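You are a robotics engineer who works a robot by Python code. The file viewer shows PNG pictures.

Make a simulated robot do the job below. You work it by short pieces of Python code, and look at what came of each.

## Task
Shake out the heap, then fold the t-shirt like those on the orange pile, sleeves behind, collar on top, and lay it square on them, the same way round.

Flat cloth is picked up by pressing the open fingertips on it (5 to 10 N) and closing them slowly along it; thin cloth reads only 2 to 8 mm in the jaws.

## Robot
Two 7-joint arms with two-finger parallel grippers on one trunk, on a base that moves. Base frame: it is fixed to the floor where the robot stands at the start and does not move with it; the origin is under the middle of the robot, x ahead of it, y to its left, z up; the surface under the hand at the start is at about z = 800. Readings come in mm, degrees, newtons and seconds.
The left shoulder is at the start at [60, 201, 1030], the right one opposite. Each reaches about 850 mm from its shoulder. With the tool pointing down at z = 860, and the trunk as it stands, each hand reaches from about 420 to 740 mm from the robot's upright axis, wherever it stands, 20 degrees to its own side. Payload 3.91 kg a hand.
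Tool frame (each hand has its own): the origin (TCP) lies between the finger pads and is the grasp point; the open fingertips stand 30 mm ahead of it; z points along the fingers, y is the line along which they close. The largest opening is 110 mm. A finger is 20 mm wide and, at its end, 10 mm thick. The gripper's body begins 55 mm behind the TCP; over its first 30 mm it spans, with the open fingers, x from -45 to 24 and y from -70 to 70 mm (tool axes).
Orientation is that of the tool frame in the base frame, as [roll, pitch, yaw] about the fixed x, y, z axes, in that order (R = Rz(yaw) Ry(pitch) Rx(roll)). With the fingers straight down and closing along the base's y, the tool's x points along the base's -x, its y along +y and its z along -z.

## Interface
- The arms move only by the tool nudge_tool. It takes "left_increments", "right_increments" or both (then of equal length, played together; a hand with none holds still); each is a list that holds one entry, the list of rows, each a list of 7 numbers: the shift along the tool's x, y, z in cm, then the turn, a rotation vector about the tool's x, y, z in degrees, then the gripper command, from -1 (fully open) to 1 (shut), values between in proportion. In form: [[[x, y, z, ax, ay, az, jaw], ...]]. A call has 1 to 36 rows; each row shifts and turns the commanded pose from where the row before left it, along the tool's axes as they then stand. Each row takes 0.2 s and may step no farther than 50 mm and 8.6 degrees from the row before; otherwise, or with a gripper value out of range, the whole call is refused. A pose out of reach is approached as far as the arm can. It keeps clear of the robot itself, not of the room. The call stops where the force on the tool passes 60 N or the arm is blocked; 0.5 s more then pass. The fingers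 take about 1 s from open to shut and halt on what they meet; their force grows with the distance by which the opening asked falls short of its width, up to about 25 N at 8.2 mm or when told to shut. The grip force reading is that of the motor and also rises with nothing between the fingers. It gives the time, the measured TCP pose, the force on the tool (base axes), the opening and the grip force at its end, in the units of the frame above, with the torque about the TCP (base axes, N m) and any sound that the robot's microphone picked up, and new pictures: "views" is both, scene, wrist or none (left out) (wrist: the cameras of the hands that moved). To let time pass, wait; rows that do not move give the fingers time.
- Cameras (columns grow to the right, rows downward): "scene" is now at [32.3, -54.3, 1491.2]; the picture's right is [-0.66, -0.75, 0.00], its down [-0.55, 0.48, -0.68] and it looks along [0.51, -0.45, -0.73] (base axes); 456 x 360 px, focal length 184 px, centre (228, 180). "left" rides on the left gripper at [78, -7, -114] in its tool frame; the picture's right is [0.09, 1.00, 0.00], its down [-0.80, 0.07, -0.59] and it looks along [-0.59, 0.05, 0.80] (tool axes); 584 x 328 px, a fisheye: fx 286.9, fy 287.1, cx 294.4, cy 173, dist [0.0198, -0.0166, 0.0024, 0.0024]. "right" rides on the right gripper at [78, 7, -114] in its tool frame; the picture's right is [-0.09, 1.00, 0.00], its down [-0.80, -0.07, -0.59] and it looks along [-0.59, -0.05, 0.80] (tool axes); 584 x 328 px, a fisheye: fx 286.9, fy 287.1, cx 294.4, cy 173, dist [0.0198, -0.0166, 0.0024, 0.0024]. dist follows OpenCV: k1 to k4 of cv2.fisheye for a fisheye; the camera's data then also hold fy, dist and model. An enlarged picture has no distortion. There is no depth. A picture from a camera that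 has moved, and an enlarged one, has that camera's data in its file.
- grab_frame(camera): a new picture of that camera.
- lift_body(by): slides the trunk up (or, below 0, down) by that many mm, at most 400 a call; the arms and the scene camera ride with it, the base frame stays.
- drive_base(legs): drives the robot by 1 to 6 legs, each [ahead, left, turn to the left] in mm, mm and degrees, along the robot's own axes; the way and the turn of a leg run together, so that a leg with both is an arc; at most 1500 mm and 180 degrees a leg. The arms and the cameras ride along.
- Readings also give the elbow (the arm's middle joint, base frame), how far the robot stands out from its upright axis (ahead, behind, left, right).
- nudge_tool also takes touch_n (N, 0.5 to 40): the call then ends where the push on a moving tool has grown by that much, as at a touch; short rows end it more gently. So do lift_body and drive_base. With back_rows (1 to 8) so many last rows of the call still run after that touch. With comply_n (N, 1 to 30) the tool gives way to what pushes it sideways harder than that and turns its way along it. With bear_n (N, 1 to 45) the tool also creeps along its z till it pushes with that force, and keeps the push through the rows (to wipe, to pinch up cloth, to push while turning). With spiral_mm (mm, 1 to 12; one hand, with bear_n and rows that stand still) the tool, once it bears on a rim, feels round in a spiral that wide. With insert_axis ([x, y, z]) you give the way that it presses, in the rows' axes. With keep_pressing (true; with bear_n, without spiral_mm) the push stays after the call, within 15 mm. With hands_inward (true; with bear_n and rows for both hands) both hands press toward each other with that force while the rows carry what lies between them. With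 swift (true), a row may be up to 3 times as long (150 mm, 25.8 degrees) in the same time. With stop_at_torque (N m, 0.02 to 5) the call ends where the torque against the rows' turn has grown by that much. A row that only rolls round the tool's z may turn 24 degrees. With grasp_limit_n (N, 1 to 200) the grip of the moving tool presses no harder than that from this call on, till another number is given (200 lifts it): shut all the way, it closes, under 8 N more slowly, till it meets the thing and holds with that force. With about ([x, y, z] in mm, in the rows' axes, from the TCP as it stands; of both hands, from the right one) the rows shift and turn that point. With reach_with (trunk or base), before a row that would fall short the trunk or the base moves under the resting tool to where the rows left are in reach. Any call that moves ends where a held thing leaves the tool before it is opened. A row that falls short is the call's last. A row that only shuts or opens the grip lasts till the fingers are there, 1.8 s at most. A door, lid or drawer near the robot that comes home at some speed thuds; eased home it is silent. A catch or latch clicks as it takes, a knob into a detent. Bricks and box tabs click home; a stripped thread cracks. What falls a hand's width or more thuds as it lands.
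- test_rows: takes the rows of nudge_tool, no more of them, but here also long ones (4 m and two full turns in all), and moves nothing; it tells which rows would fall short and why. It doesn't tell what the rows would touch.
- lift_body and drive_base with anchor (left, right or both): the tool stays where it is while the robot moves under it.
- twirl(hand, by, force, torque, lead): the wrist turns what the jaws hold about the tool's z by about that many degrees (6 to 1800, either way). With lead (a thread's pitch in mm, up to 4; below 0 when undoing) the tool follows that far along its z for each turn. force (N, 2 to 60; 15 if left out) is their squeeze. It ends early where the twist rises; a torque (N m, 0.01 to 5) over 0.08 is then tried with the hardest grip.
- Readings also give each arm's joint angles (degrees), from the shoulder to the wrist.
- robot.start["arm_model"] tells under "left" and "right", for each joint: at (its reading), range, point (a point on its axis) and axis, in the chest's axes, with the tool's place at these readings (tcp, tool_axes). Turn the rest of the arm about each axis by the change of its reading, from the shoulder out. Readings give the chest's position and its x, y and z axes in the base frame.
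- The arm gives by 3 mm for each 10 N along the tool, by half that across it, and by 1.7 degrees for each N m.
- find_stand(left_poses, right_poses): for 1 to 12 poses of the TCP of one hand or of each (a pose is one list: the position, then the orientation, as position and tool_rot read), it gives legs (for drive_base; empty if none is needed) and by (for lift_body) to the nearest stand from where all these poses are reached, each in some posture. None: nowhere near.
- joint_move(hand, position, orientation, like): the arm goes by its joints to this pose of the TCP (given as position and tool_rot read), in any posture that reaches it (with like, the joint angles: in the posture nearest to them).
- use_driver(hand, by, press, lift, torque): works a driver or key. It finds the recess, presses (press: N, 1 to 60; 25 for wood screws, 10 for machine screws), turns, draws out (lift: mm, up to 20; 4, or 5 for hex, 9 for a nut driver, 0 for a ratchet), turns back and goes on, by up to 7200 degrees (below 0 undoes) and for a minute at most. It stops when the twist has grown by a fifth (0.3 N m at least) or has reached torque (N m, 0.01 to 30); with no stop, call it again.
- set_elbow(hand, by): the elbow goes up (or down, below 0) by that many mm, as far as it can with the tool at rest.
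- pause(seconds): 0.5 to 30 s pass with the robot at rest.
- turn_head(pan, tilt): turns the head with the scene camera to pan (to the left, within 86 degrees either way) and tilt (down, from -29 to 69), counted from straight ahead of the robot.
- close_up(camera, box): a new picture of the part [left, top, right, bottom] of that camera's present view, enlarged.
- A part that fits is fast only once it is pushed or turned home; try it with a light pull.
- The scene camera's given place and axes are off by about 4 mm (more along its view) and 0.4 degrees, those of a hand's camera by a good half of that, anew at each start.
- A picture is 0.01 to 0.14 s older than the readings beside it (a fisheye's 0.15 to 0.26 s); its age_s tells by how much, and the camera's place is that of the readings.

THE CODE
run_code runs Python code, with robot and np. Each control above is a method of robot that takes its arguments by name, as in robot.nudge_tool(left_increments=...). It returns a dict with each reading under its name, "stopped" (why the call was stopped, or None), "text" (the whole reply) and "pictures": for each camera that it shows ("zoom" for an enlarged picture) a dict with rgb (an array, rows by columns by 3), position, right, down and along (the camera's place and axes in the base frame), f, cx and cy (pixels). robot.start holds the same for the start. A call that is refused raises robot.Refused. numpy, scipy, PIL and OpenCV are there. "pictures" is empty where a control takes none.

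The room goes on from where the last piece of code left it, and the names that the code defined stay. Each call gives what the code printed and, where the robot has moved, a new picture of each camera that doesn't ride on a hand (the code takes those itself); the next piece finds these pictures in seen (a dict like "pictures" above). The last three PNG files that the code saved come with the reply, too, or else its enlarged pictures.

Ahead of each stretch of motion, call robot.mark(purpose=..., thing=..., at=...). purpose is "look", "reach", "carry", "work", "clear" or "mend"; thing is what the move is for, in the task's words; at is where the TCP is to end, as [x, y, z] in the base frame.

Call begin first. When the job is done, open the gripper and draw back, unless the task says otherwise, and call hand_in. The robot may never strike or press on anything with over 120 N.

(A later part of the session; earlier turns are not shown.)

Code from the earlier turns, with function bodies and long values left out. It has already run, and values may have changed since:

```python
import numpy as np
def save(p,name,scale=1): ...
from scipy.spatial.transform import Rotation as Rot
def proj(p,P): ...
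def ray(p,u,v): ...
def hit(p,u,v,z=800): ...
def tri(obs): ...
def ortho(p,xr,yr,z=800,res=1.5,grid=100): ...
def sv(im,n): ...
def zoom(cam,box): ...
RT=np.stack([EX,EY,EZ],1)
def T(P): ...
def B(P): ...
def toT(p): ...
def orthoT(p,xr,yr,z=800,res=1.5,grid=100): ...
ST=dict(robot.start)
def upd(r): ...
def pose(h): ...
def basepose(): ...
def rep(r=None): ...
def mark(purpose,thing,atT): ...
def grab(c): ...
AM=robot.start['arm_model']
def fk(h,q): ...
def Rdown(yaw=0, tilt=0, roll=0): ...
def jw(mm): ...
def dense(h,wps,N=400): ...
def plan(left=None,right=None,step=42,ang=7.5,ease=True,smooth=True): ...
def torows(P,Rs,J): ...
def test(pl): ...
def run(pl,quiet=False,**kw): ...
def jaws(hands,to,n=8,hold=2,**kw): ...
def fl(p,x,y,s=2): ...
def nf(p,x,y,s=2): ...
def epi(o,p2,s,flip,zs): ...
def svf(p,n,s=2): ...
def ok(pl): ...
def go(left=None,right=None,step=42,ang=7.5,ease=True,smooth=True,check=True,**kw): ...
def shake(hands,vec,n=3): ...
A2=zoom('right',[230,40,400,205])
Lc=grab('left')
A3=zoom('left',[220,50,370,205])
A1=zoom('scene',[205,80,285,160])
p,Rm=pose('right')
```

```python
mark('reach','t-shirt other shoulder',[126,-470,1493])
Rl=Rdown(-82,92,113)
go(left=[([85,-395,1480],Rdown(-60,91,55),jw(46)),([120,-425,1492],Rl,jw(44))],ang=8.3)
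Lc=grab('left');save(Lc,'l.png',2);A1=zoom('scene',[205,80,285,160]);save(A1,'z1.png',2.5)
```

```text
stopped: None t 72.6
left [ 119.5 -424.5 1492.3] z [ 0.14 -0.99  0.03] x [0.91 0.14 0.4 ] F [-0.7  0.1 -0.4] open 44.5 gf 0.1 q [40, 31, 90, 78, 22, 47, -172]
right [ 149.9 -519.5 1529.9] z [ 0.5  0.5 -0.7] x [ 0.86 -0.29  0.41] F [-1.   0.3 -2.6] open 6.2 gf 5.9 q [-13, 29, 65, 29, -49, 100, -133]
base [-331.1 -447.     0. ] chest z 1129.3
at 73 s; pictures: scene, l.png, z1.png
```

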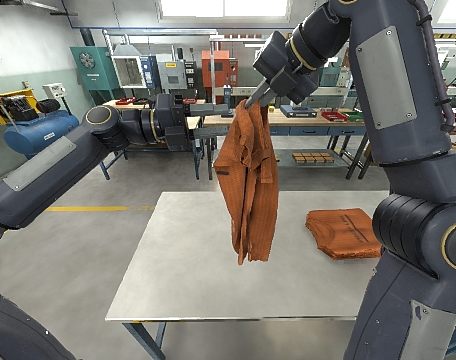

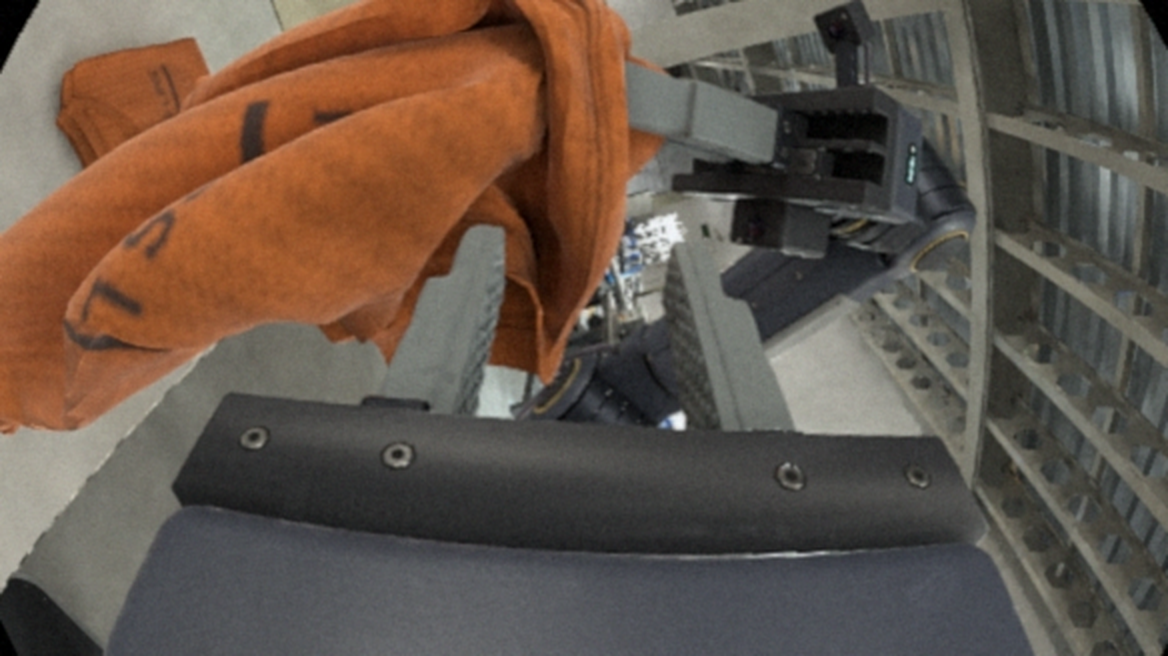

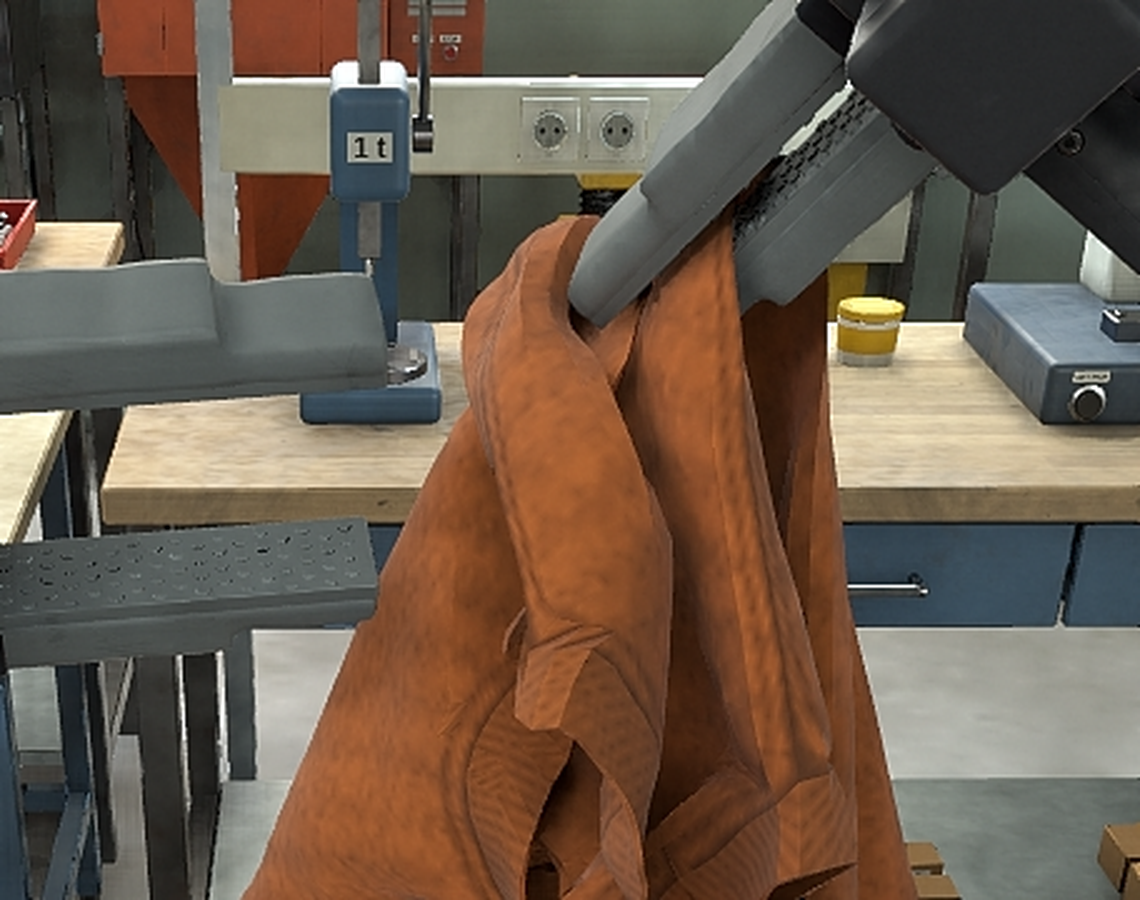

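```python
go(left=[([127,-470,1492.5],Rl,jw(37))],step=18)
Lc=grab('left');save(Lc,'l.png',2);A1=zoom('scene',[205,80,285,160]);save(A1,'z1.png',2.5)
```

```text
stopped: None t 74.2
left [ 126.8 -470.6 1492.6] z [ 0.14 -0.99  0.03] x [0.91 0.14 0.39] F [-0.4  0.3 -0.7] open 36.4 gf 0.0 q [30, 37, 90, 77, 8, 41, -163]
right [ 149.8 -519.5 1530. ] z [ 0.5  0.5 -0.7] x [ 0.86 -0.29  0.41] F [-0.8  0.4 -2.8] open 6.2 gf 6.2 q [-13, 29, 65, 29, -49, 100, -133]
base [-331.1 -447.     0. ] chest z 1128.9
at 75 s; pictures: scene, l.png, z1.png
```

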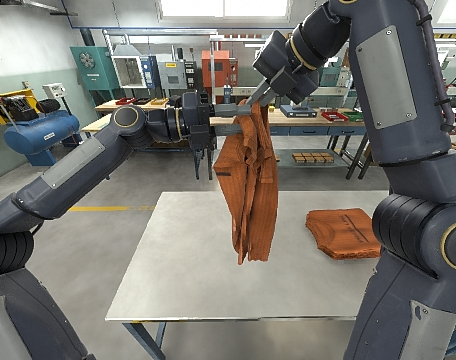

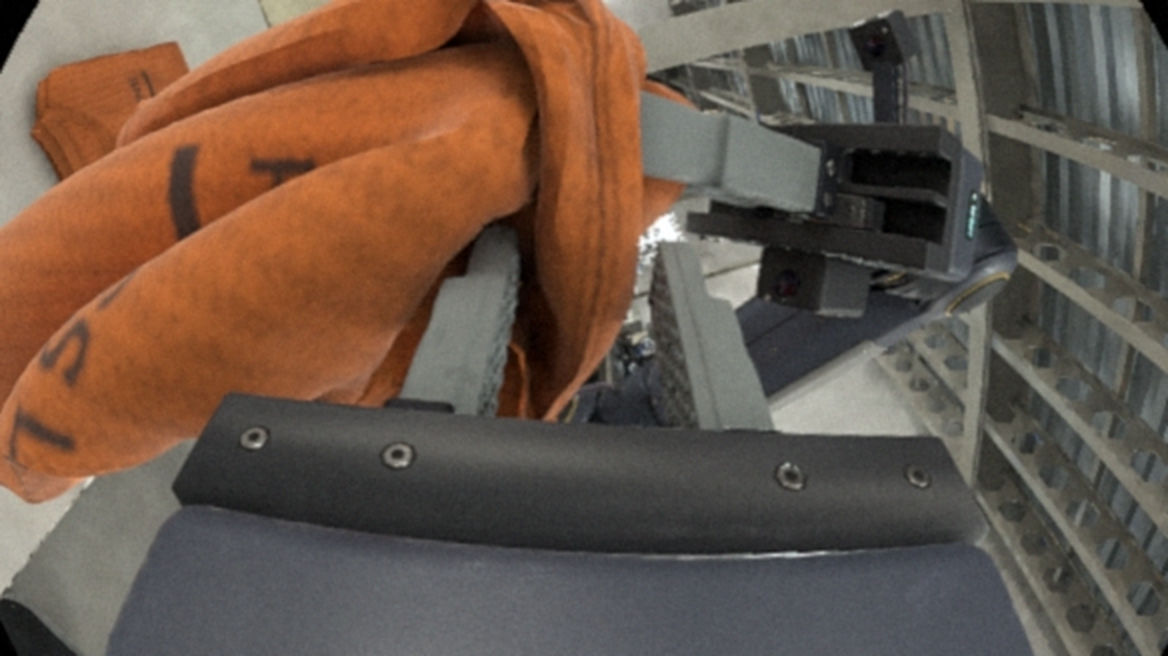

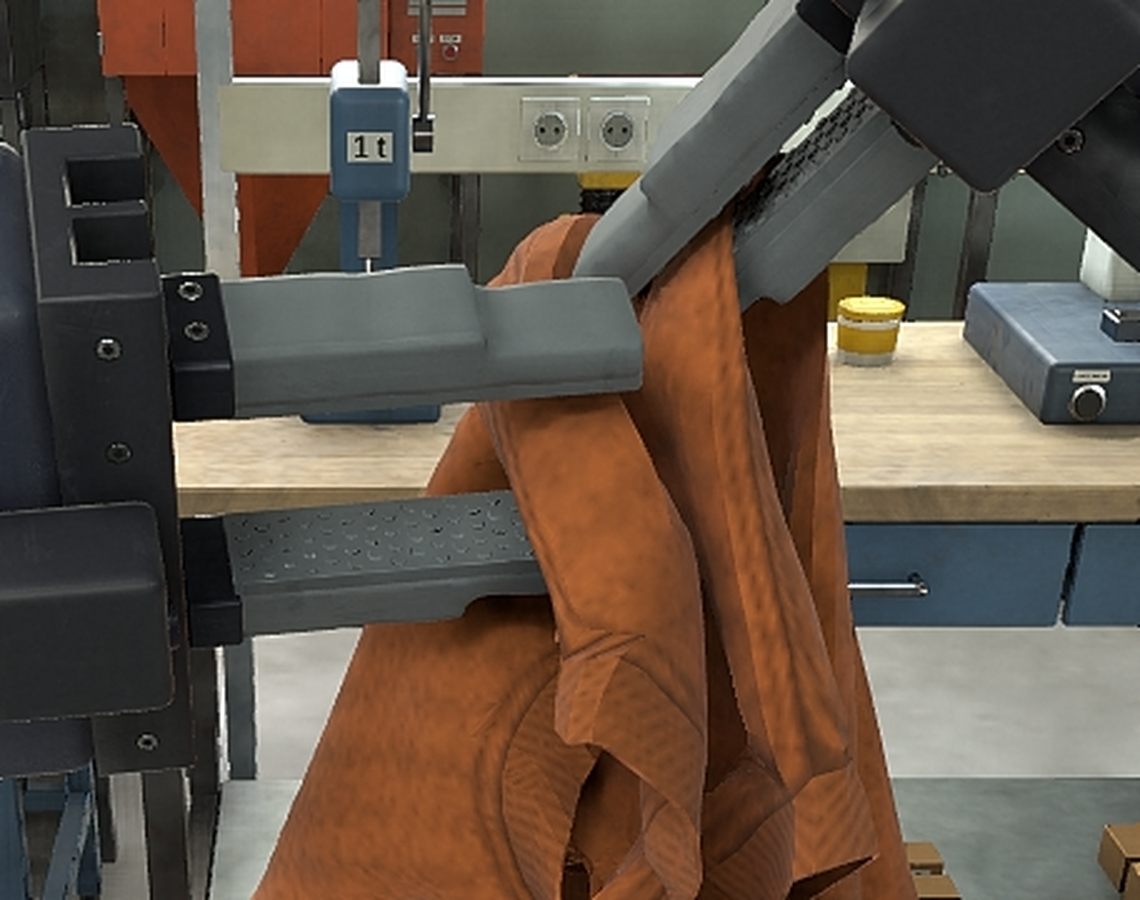

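```python
jaws(['left'],1,n=3,hold=3)
mark('work','spread the t-shirt by its shoulders',[140,-390,1475])
r=go(left=[([140,-390,1475],Rl)],step=10,ease=False,touch_n=7)
Lc=grab('left');save(Lc,'l.png',2);A1=zoom('scene',[180,80,290,170]);save(A1,'z1.png',2.5)
```

```text
stopped: None t 78.1
left [ 126.7 -470.9 1492.7] z [ 0.14 -0.99  0.04] x [0.91 0.15 0.38] F [-1.4  0.8 -0.6] open 5.2 gf 24.7 q [30, 37, 90, 77, 8, 40, -163]
right [ 150.2 -519.7 1530. ] z [ 0.5  0.5 -0.7] x [ 0.86 -0.29  0.41] F [ 0.3 -0.  -2.5] open 6.5 gf 6.8 q [-13, 29, 65, 29, -49, 100, -133]
base [-331.1 -447.     0. ] chest z 1129.0
stopped: stopped in row 3 (left hand): the force on the tool changed by as much as was asked; the commanded pose now lies on the row's line, as far along as the tool got t 79.7
left [ 129.2 -456.4 1489.4] z [ 0.13 -0.99  0.03] x [0.91 0.13 0.39] F [-0.7 -1.2 -0.7] open 4.9 gf 24.6 q [32, 39, 94, 77, 4, 42, -161]
right [ 149.5 -516.1 1529.4] z [ 0.5   0.51 -0.7 ] x [ 0.87 -0.29  0.4 ] F [-0.5  1.8 -2.2] open 6.2 gf 5.8 q [-13, 29, 65, 30, -49, 100, -133]
base [-331.1 -447.     0. ] chest z 1129.9
at 81 s; pictures: scene, l.png, z1.png
```

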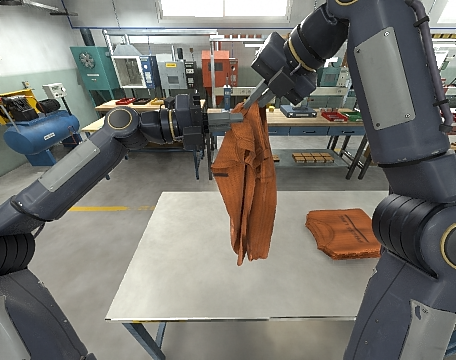

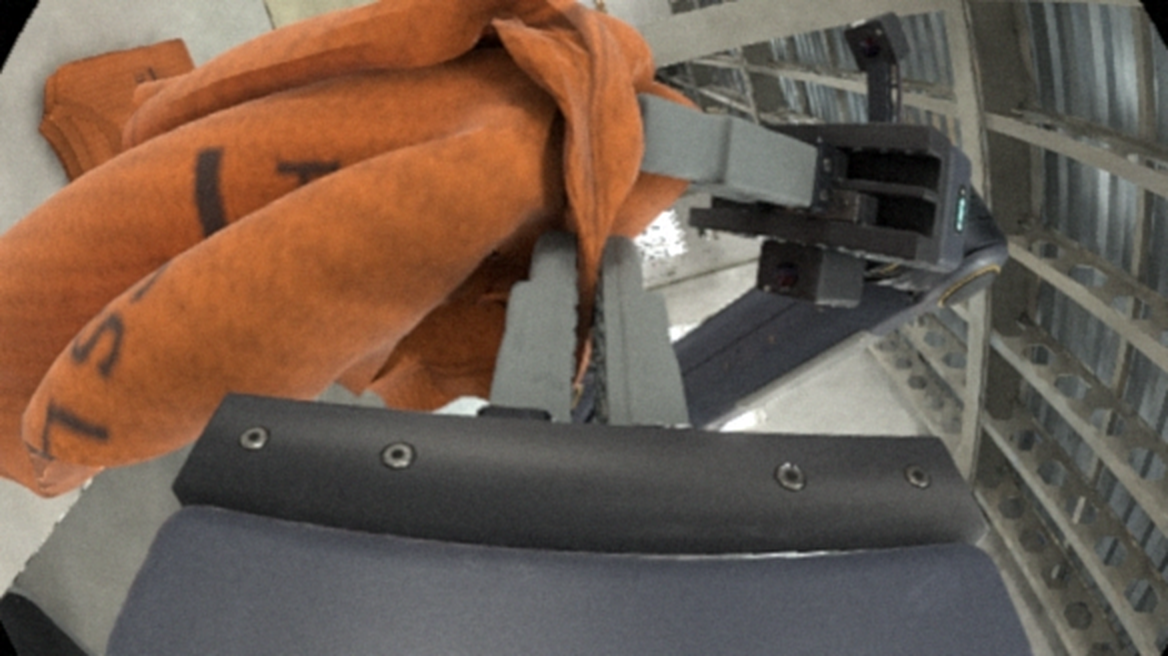

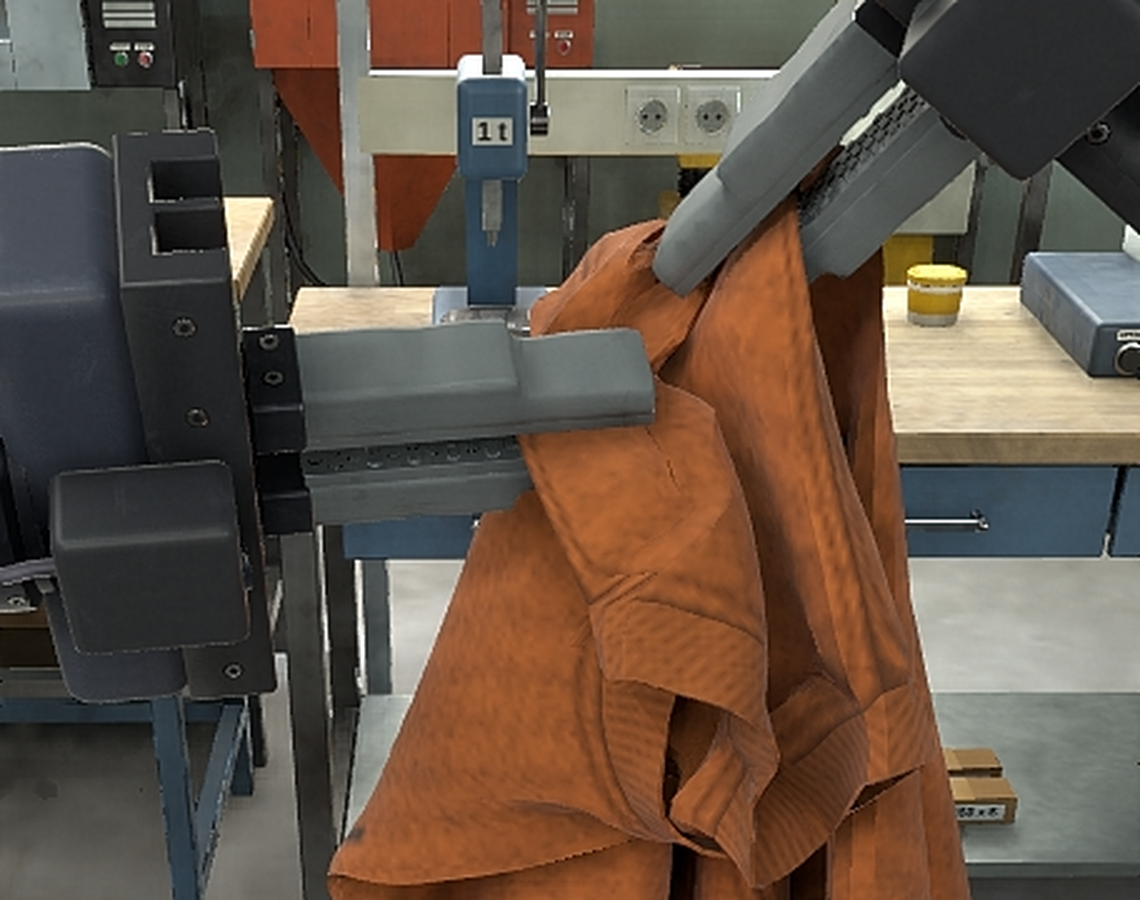

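```python
r=go(left=[([150,-405,1465],Rl)],step=8,ease=False,touch_n=13)
A1=zoom('scene',[180,80,290,170]);save(A1,'z1.png',2.5);A2=zoom('right',[230,40,400,205]);save(A2,'z2.png',1.5)
```

```text
stopped: None t 84.2
left [ 150.3 -405.1 1464.7] z [ 0.14 -0.99  0.03] x [0.91 0.14 0.39] F [-0.3  0.2 -0.6] open 4.9 gf 25.3 q [39, 47, 102, 77, -6, 47, -159]
right [ 149.6 -516.4 1529.2] z [ 0.5   0.51 -0.7 ] x [ 0.87 -0.29  0.41] F [-0.9  0.6 -2.2] open 2.6 gf 24.8 q [-12, 29, 65, 30, -48, 99, -133]
base [-331.1 -447.     0. ] chest z 1130.1
at 85 s; pictures: scene, z1.png, z2.png
```

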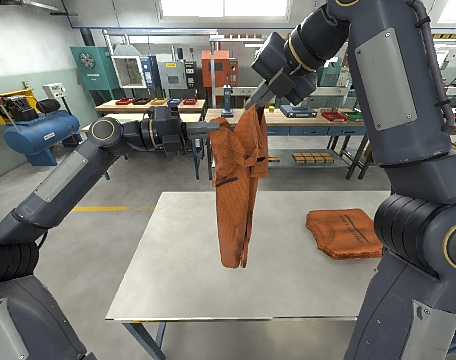

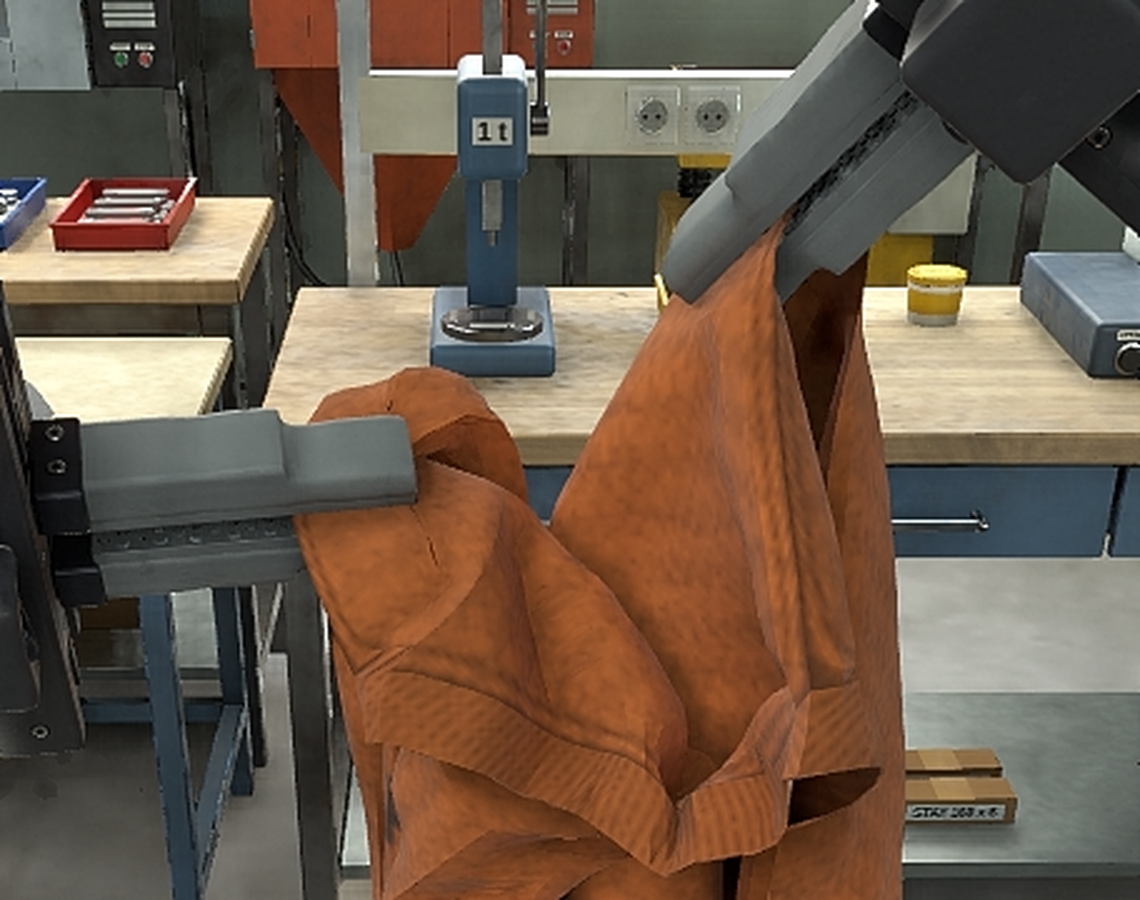

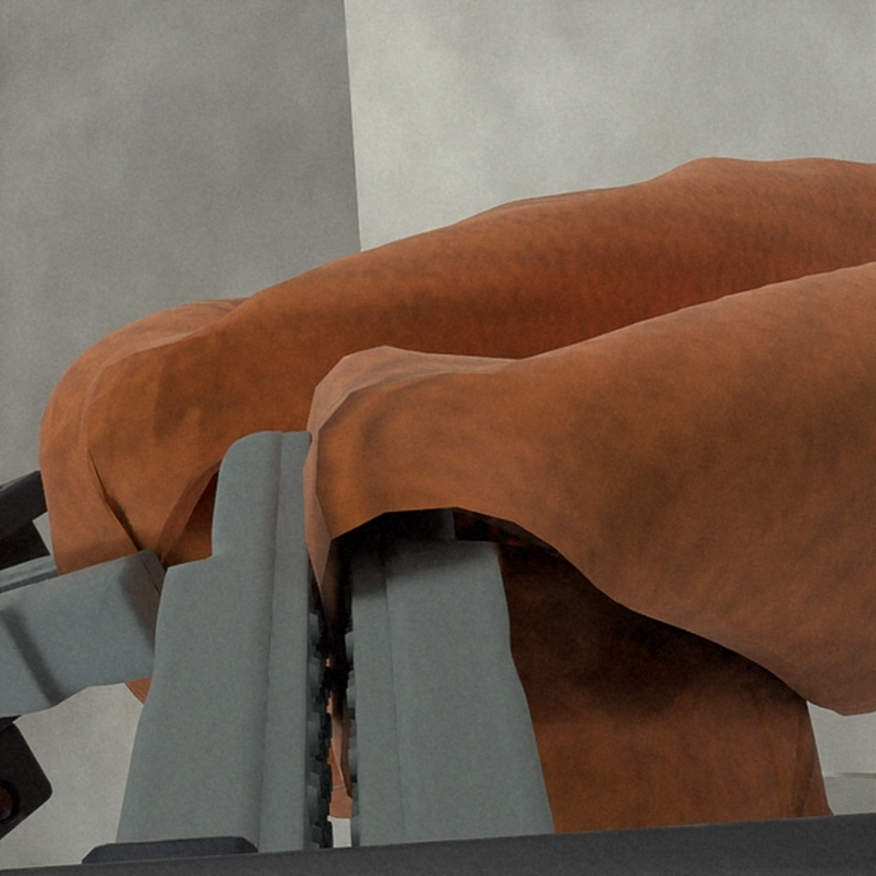

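```python
def rep(r=None):
    if r is not None: print('stopped:',r.get('stopped'),'t',r.get('t'))
    for h in('left','right'):
        p,Rm=pose(h)
        print(h,p.round(1),'z',Rm[:,2].round(2),'x',Rm[:,0].round(2),'F',(np.array(ST[h+'_force'])@RT).round(1),'open',ST[h+'_opening'],'gf',ST[h+'_gripper_force'],'q',np.round(ST[h+'_joint angles']).astype(int).tolist(),'elb',T(ST[h+'_elbow']).round())
    print('base',basepose().round(1),'chest z',ST['chest position'][2],'out',ST['stands out'])
mark('work','spread the t-shirt by its shoulders',[170,-310,1520])
for ly,ry in[(-15,15),(-30,20),(0,0)]:
    pl=plan(left=[([170,-310,1520],Rdown(ly,60,90))],right=[([170,-590,1520],Rdown(ry,60,-90))],step=25,ang=7);print(ly,ry,ok(pl))
```

```text
-15 15 True
-30 20 True
0 0 True
at 86 s; pictures: scene
```

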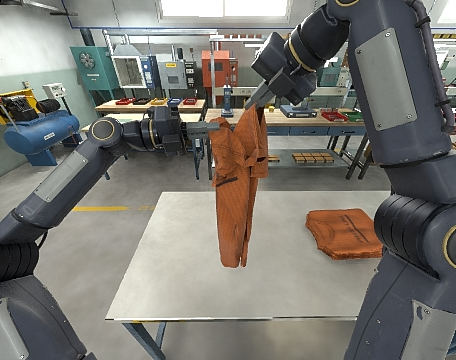

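```python
go(left=[([170,-310,1520],Rdown(-15,60,90))],right=[([170,-590,1520],Rdown(15,60,-90))],step=25,ang=7)
robot.pause(seconds=0.8)
A1=zoom('scene',[115,60,345,290]);save(A1,'z1.png',2.5)
```

```text
stopped: None t 90.1
left [ 169.5 -309.7 1519.8] z [ 0.84 -0.22 -0.49] x [ 0.26  0.97 -0.  ] F [ 0.1 -1.4 -1.5] open 4.7 gf 25.3 q [87, -14, 101, 62, -2, 59, -94] elb [-271. -212. 1467.]
right [ 170.3 -590.7 1519.7] z [ 0.84  0.23 -0.5 ] x [ 0.26 -0.97  0.  ] F [-0.  1. -2.] open 2.6 gf 24.9 q [12, 9, 58, 61, -43, 68, -75] elb [-216. -774. 1440.]
base [-331.1 -447.     0. ] chest z 1130.1 out [530.0, 290.0, 300.0, 410.0]
at 92 s; pictures: scene, z1.png
```

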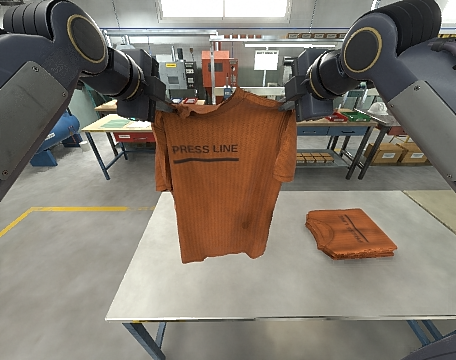

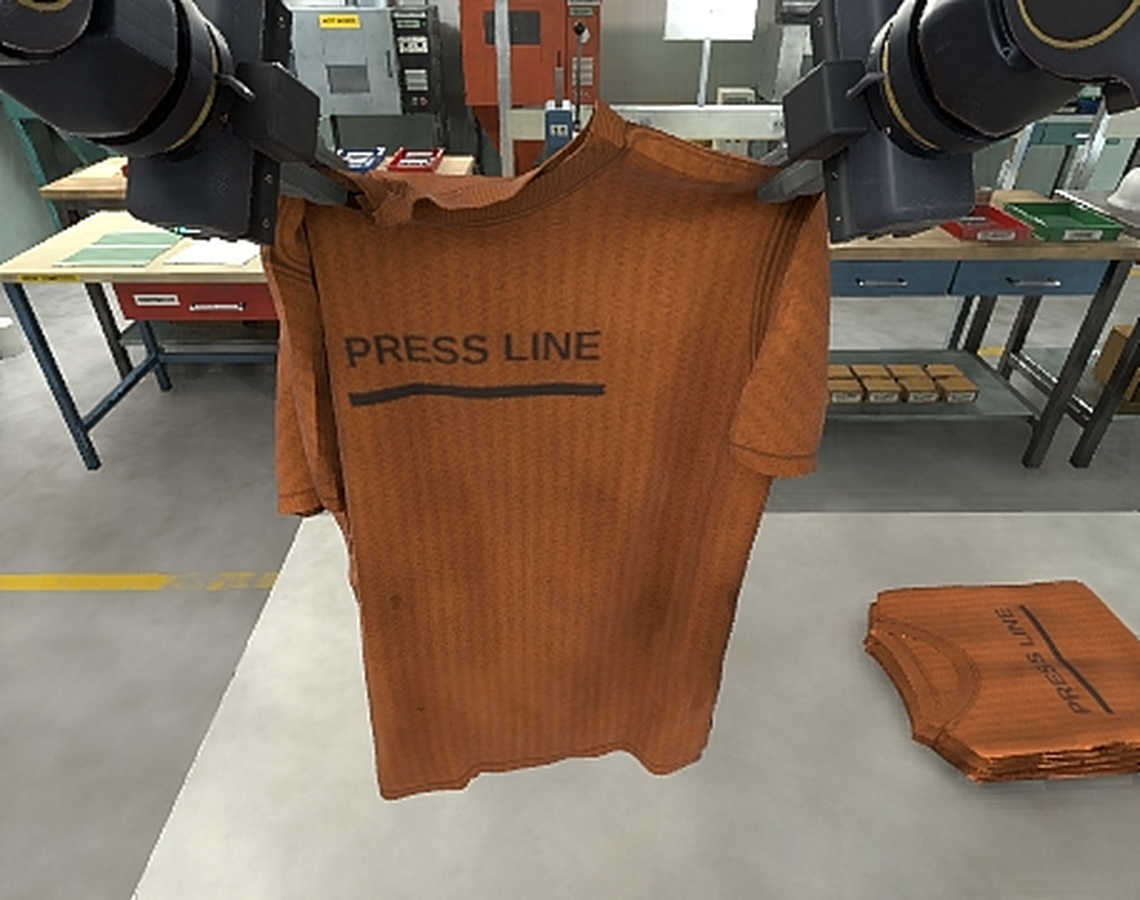

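```python
def hitx(p,u,v,x):
    q=toT(p);d=ray(q,u,v);return q['position']+d*(x-q['position'][0])/d[0]
for nm,x,y in[('bar L',350,400),('bar R',604,390),('neck R',598,102),('neck L',385,190),('hem L',385,797),('hem R',700,762),('hem mid',560,762),('cuff R',815,468),('cuff L',280,512),('side R',770,480),('fingR',762,195),('fingL',358,200)]:
    print(nm,hitx(A1,x/2.5,y/2.5,200).round())
from scipy.optimize import least_squares
def chestT(bp,cz):
    a=np.radians(bp[2]);Rc=Rot.from_euler('z',a).as_matrix();return np.array([bp[0],bp[1],cz])+Rc@np.array([4.5,0,0])*0,Rc
def ik(h,p,Rm,q0,bp=None,cz=None,w=0.02,qn=None):
    bp=basepose() if bp is None else bp;cz=ST['chest position'][2] if cz is None else cz
    c,Rc=chestT(bp,cz);pl=Rc.T@(np.array(p,float)-c);Rl_=Rc.T@Rm
    rg=np.array(AM[h]['range']);qn=np.array(q0 if qn is None else qn,float)
    def f(q):
        t,Rr_,_,_=fk(h,q);return np.r_[t-pl,np.degrees(Rot.from_matrix(Rl_.T@Rr_).as_rotvec())*3,w*(q-qn)]
    s=least_squares(f,np.clip(q0,rg[:,0]+2.1,rg[:,1]-2.1),bounds=(rg[:,0]+2,rg[:,1]-2))
    pts=fk(h,s.x)[2]@Rc.T+c
    return s.x,np.linalg.norm(s.fun[:6]),pts
for h in('left','right'):
    q,e,pts=ik(h,*pose(h),ST[h+'_joint angles']);print(h,q.round(),e.round(1),pts[3].round())
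for psi,bx,by in[(40,-300,-230),(45,-300,-230),(50,-310,-230)]:
  for Y in(60,-100,-250):
    for h,p,Rm,q0 in[('left',[150,Y,880],Rdown(75,45,90),[0,30,0,80,0,60,0]),('right',[455,Y,880],Rdown(100,45,-90),[0,30,0,60,0,60,0])]:
        q,e,pts=ik(h,p,Rm,q0,bp=(bx,by,psi),cz=1030);print(psi,Y,h,q.round(),e.round(1),pts[3].round())
```

```text
bar L [ 200. -292. 1345.]
bar R [ 200. -480. 1353.]
neck R [ 200. -470. 1544.]
neck L [ 200. -339. 1494.]
hem L [ 200. -242.  815.]
hem R [ 200. -602.  883.]
hem mid [ 200. -446.  884.]
cuff R [ 200. -650. 1282.]
cuff L [ 200. -216. 1239.]
side R [ 200. -616. 1271.]
fingR [ 200. -574. 1491.]
fingL [ 200. -321. 1488.]
left [ 91. -16. 103.  61.   1.  59. -95.] 0.0 [-270. -219. 1467.]
right [ 12.  10.  58.  61. -44.  68. -75.] 0.0 [-215. -773. 1439.]
40 60 left [-56.  69. -21.  80. -52.  52.  25.] 0.0 [-119.  -81. 1234.]
40 60 right [  17.   84.   43.    4.  -18.   76. -170.] 7.3 [ 188. -220. 1033.]
40 -100 left [-69.  77. -15.  69. -43.  67.  29.] 0.0 [-127. -163. 1209.]
40 -100 right [  45.   72.   63.   38.  -33.   73. -170.] 0.1 [ 208. -393. 1052.]
40 -250 left [-79.  91. -14.  40. -32.  86.  26.] 0.0 [-135. -238. 1138.]
40 -250 right [  63.   81.  106.   42.  -70.   93. -170.] 0.3 [ 182. -473.  976.]
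45 60 left [-59.  72. -20.  75. -50.  53.  22.] 0.0 [-128.  -85. 1224.]
45 60 right [  25.   78.   38.   13.  -12.   74. -170.] 0.1 [ 205. -229. 1048.]
45 -100 left [-72.  79. -15.  65. -42.  68.  26.] 0.0 [-136. -167. 1200.]
45 -100 right [  54.   68.   63.   44.  -31.   71. -170.] 0.1 [ 213. -400. 1061.]
45 -250 left [-82.  94. -14.  36. -32.  87.  24.] 0.0 [-143. -241. 1125.]
45 -250 right [  71.   79.  104.   45.  -66.   91. -170.] 0.2 [ 183. -478.  981.]
50 60 left [-61.  76. -19.  68. -48.  55.  17.] 0.0 [-141.  -89. 1207.]
50 60 right [  34.   74.   42.   18.  -15.   73. -170.] 0.1 [ 209. -235. 1054.]
50 -100 left [-75.  83. -14.  57. -41.  69.  22.] 0.0 [-149. -172. 1182.]
50 -100 right [  62.   68.   69.   44.  -34.   73. -170.] 0.1 [ 209. -394. 1054.]
50 -250 left [-85.  99. -16.  24. -29.  90.  19.] 0.0 [-154. -243. 1094.]
50 -250 right [  75.   83.  119.   44.  -79.   98. -170.] 0.5 [ 181. -451.  956.]
at 92 s; pictures: none, as the robot has not moved
```

```python
A2=zoom('scene',[150,80,250,140]);save(A2,'z2.png',2.5)
Lc=grab('left');save(Lc,'l.png',2);Rc=grab('right');save(Rc,'r.png',2)
```

```text
at 94 s; pictures: z2.png, l.png, r.png
```

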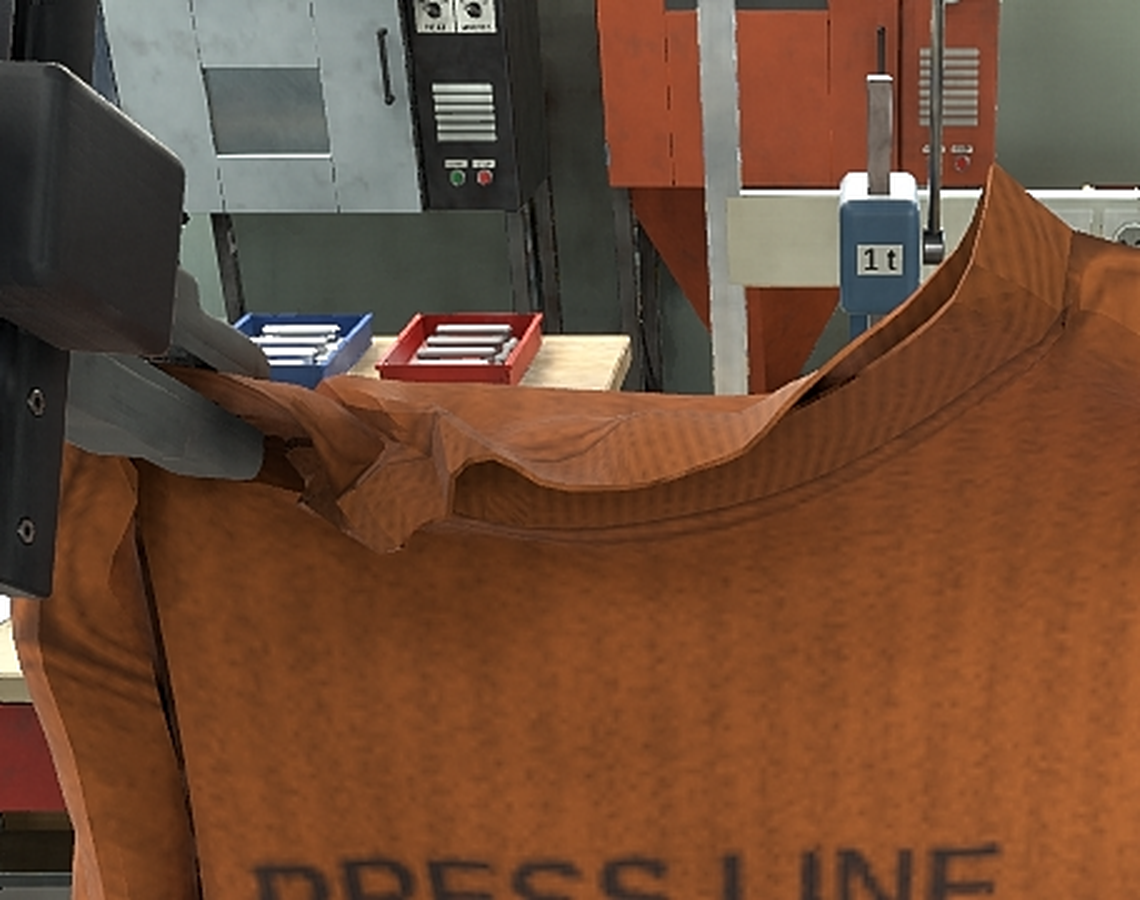

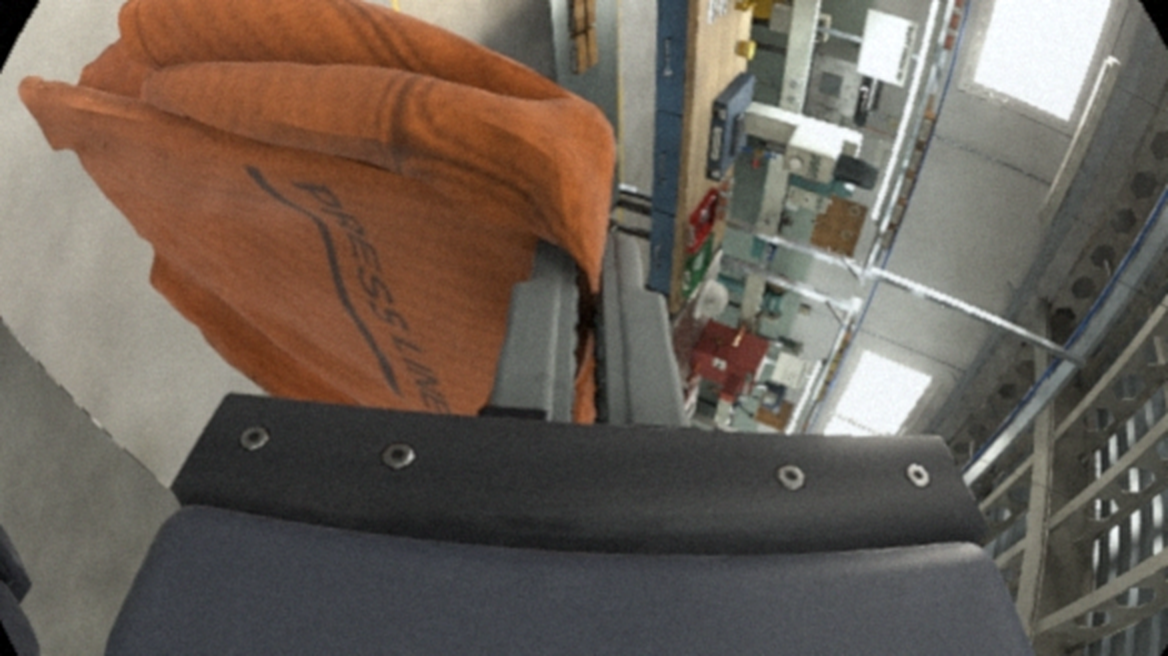

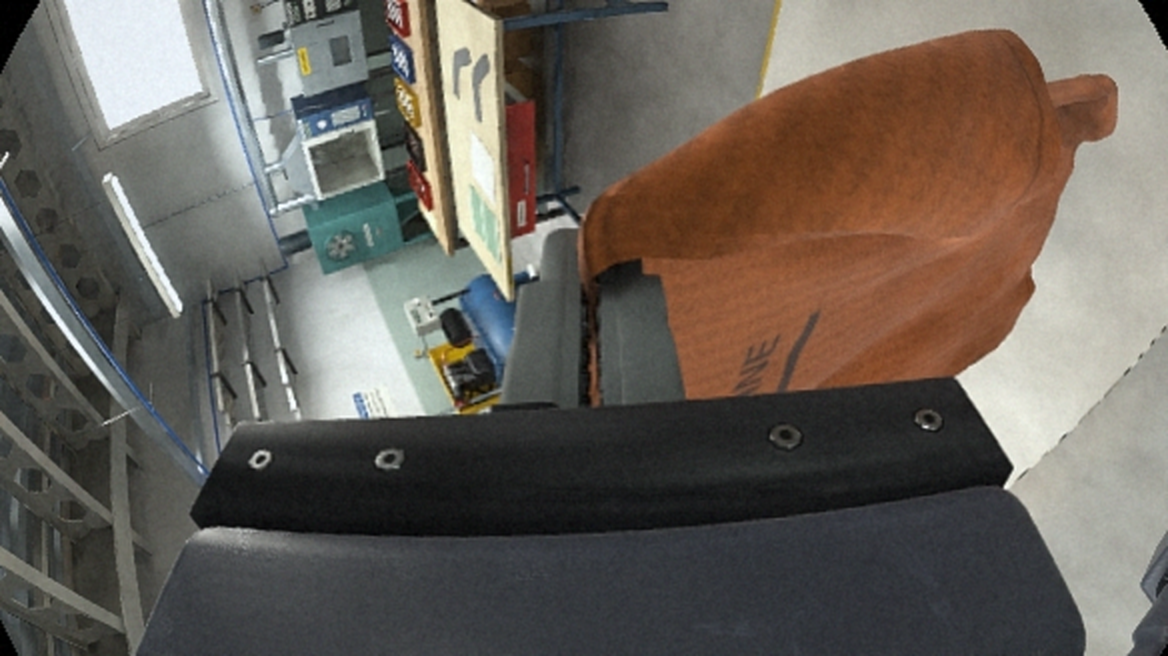

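```python
r=go(left=[([170,-275,1525],Rdown(-15,60,90))],right=[([170,-625,1515],Rdown(15,60,-90))],step=7,ease=False,touch_n=4)
A1=zoom('scene',[115,60,345,290]);save(A1,'z1.png',2.5);A2=zoom('scene',[140,75,240,135]);save(A2,'z2.png',2.5)
```

```text
stopped: stopped in row 5 (right hand): the force on the tool changed by as much as was asked; the commanded pose now lies on the row's line, as far along as the tool got t 95.4
left [ 169.4 -296.8 1521.9] z [ 0.83 -0.23 -0.5 ] x [ 0.26  0.97 -0.01] F [ 0.5 -4.3 -1.8] open 4.7 gf 25.3 q [89, -14, 101, 61, -1, 61, -96] elb [-268. -207. 1466.]
right [ 170.1 -603.4 1517.5] z [ 0.84  0.23 -0.5 ] x [ 0.27 -0.96 -0.  ] F [-0.2  4.2 -1.8] open 2.6 gf 24.5 q [16, 8, 58, 62, -39, 66, -78] elb [-226. -775. 1441.]
base [-331.1 -447.     0. ] chest z 1130.1 out [530.0, 290.0, 300.0, 410.0]
at 97 s; pictures: scene, z1.png, z2.png
```

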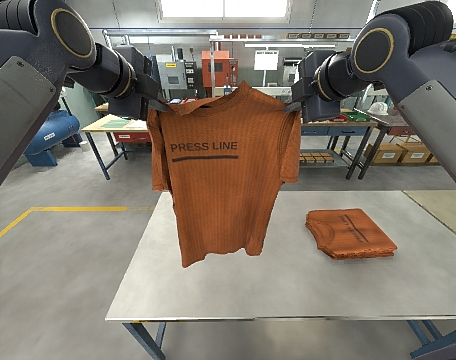

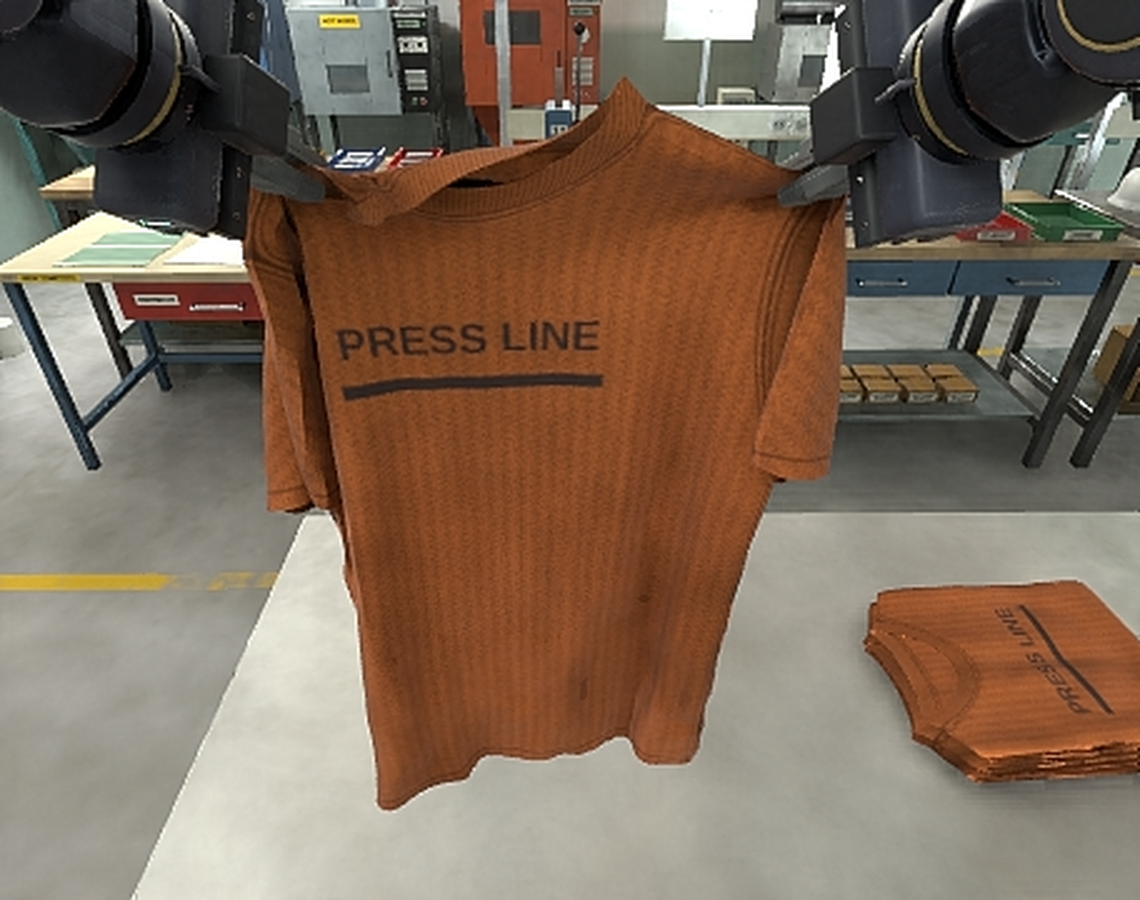

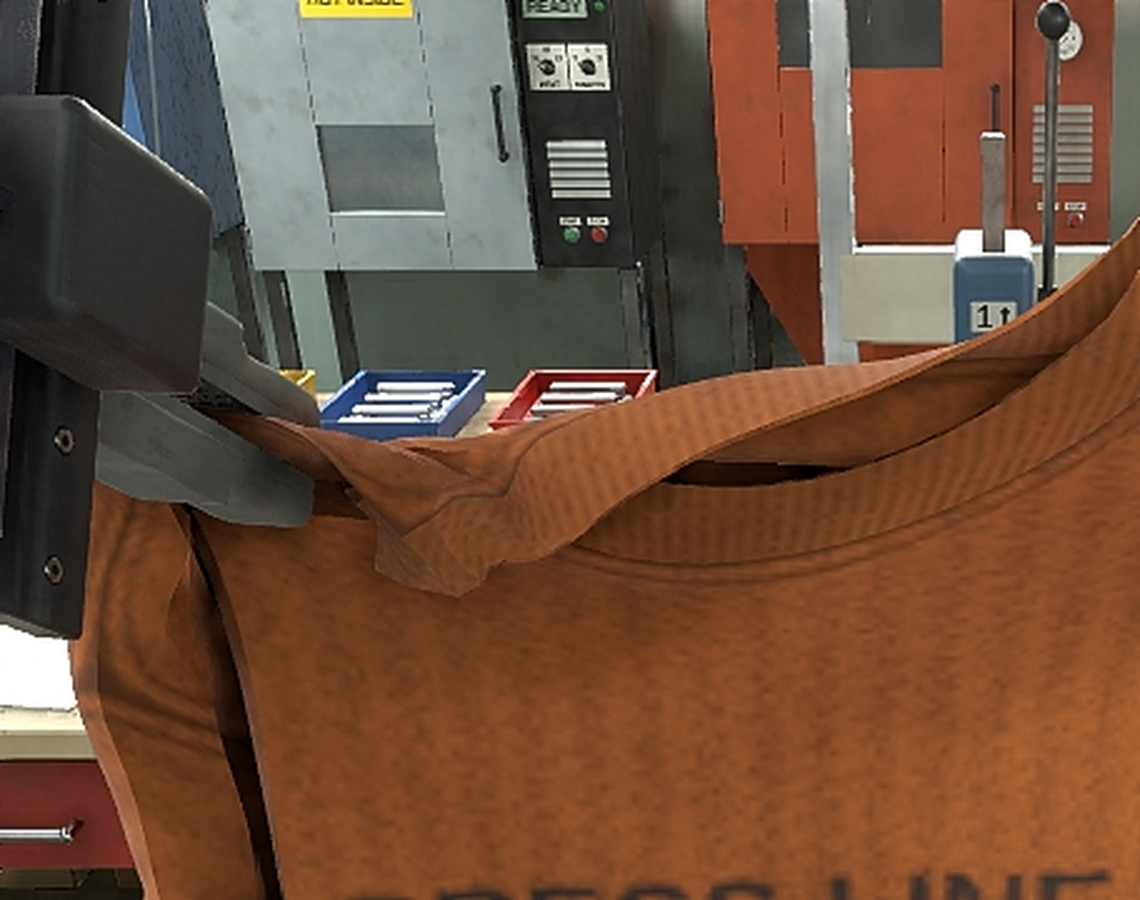

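```python
mark('mend','t-shirt shoulder (grip anew at the tip)',[175,-440,1340])
go(left=[([170,-340,1440],Rdown(-35,75,45)),([175,-440,1340],Rdown(-55,90,0))],right=[([175,-555,1555],Rdown(22,64,-105)),([180,-510,1590],Rdown(30,68,-120))],step=30)
jaws(['left'],jw(56),n=3,hold=1)
robot.pause(seconds=0.8)
Lc=grab('left');svf(Lc,'l.png');A1=zoom('scene',[160,40,320,240]);save(A1,'z1.png',2.5)
```

```text
stopped: None t 100.5
left [ 174.9 -437.2 1339.5] z [ 0.58 -0.81 -0.  ] x [-0.  0. -1.] F [-0.1  0.2 -1.1] open 4.7 gf 25.3 q [37, 19, 65, 108, 93, 19, -131] elb [-180.  -75. 1408.]
right [ 180.9 -511.4 1589.8] z [ 0.81  0.45 -0.38] x [ 0.59 -0.66  0.46] F [-1.1  0.4 -3.1] open 2.6 gf 25.7 q [-9, 23, 62, 41, -55, 73, -112] elb [-139. -737. 1430.]
base [-331.1 -447.     0. ] chest z 1129.9 out [540.0, 290.0, 450.0, 360.0]
stopped: None t 102.5
left [ 175.8 -437.3 1340. ] z [ 0.58 -0.81  0.  ] x [-0. -0. -1.] F [-0.1 -0.2 -0.9] open 55.6 gf 0.1 q [37, 19, 64, 107, 93, 19, -130] elb [-179.  -75. 1408.]
right [ 181.2 -511.4 1589.7] z [ 0.81  0.45 -0.38] x [ 0.59 -0.66  0.46] F [-0.9  0.7 -2.9] open 2.6 gf 24.7 q [-9, 23, 62, 41, -55, 73, -112] elb [-139. -737. 1430.]
base [-331.1 -447.     0. ] chest z 1129.9 out [550.0, 290.0, 450.0, 360.0]
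at 104 s; pictures: scene, l.png, z1.png
```

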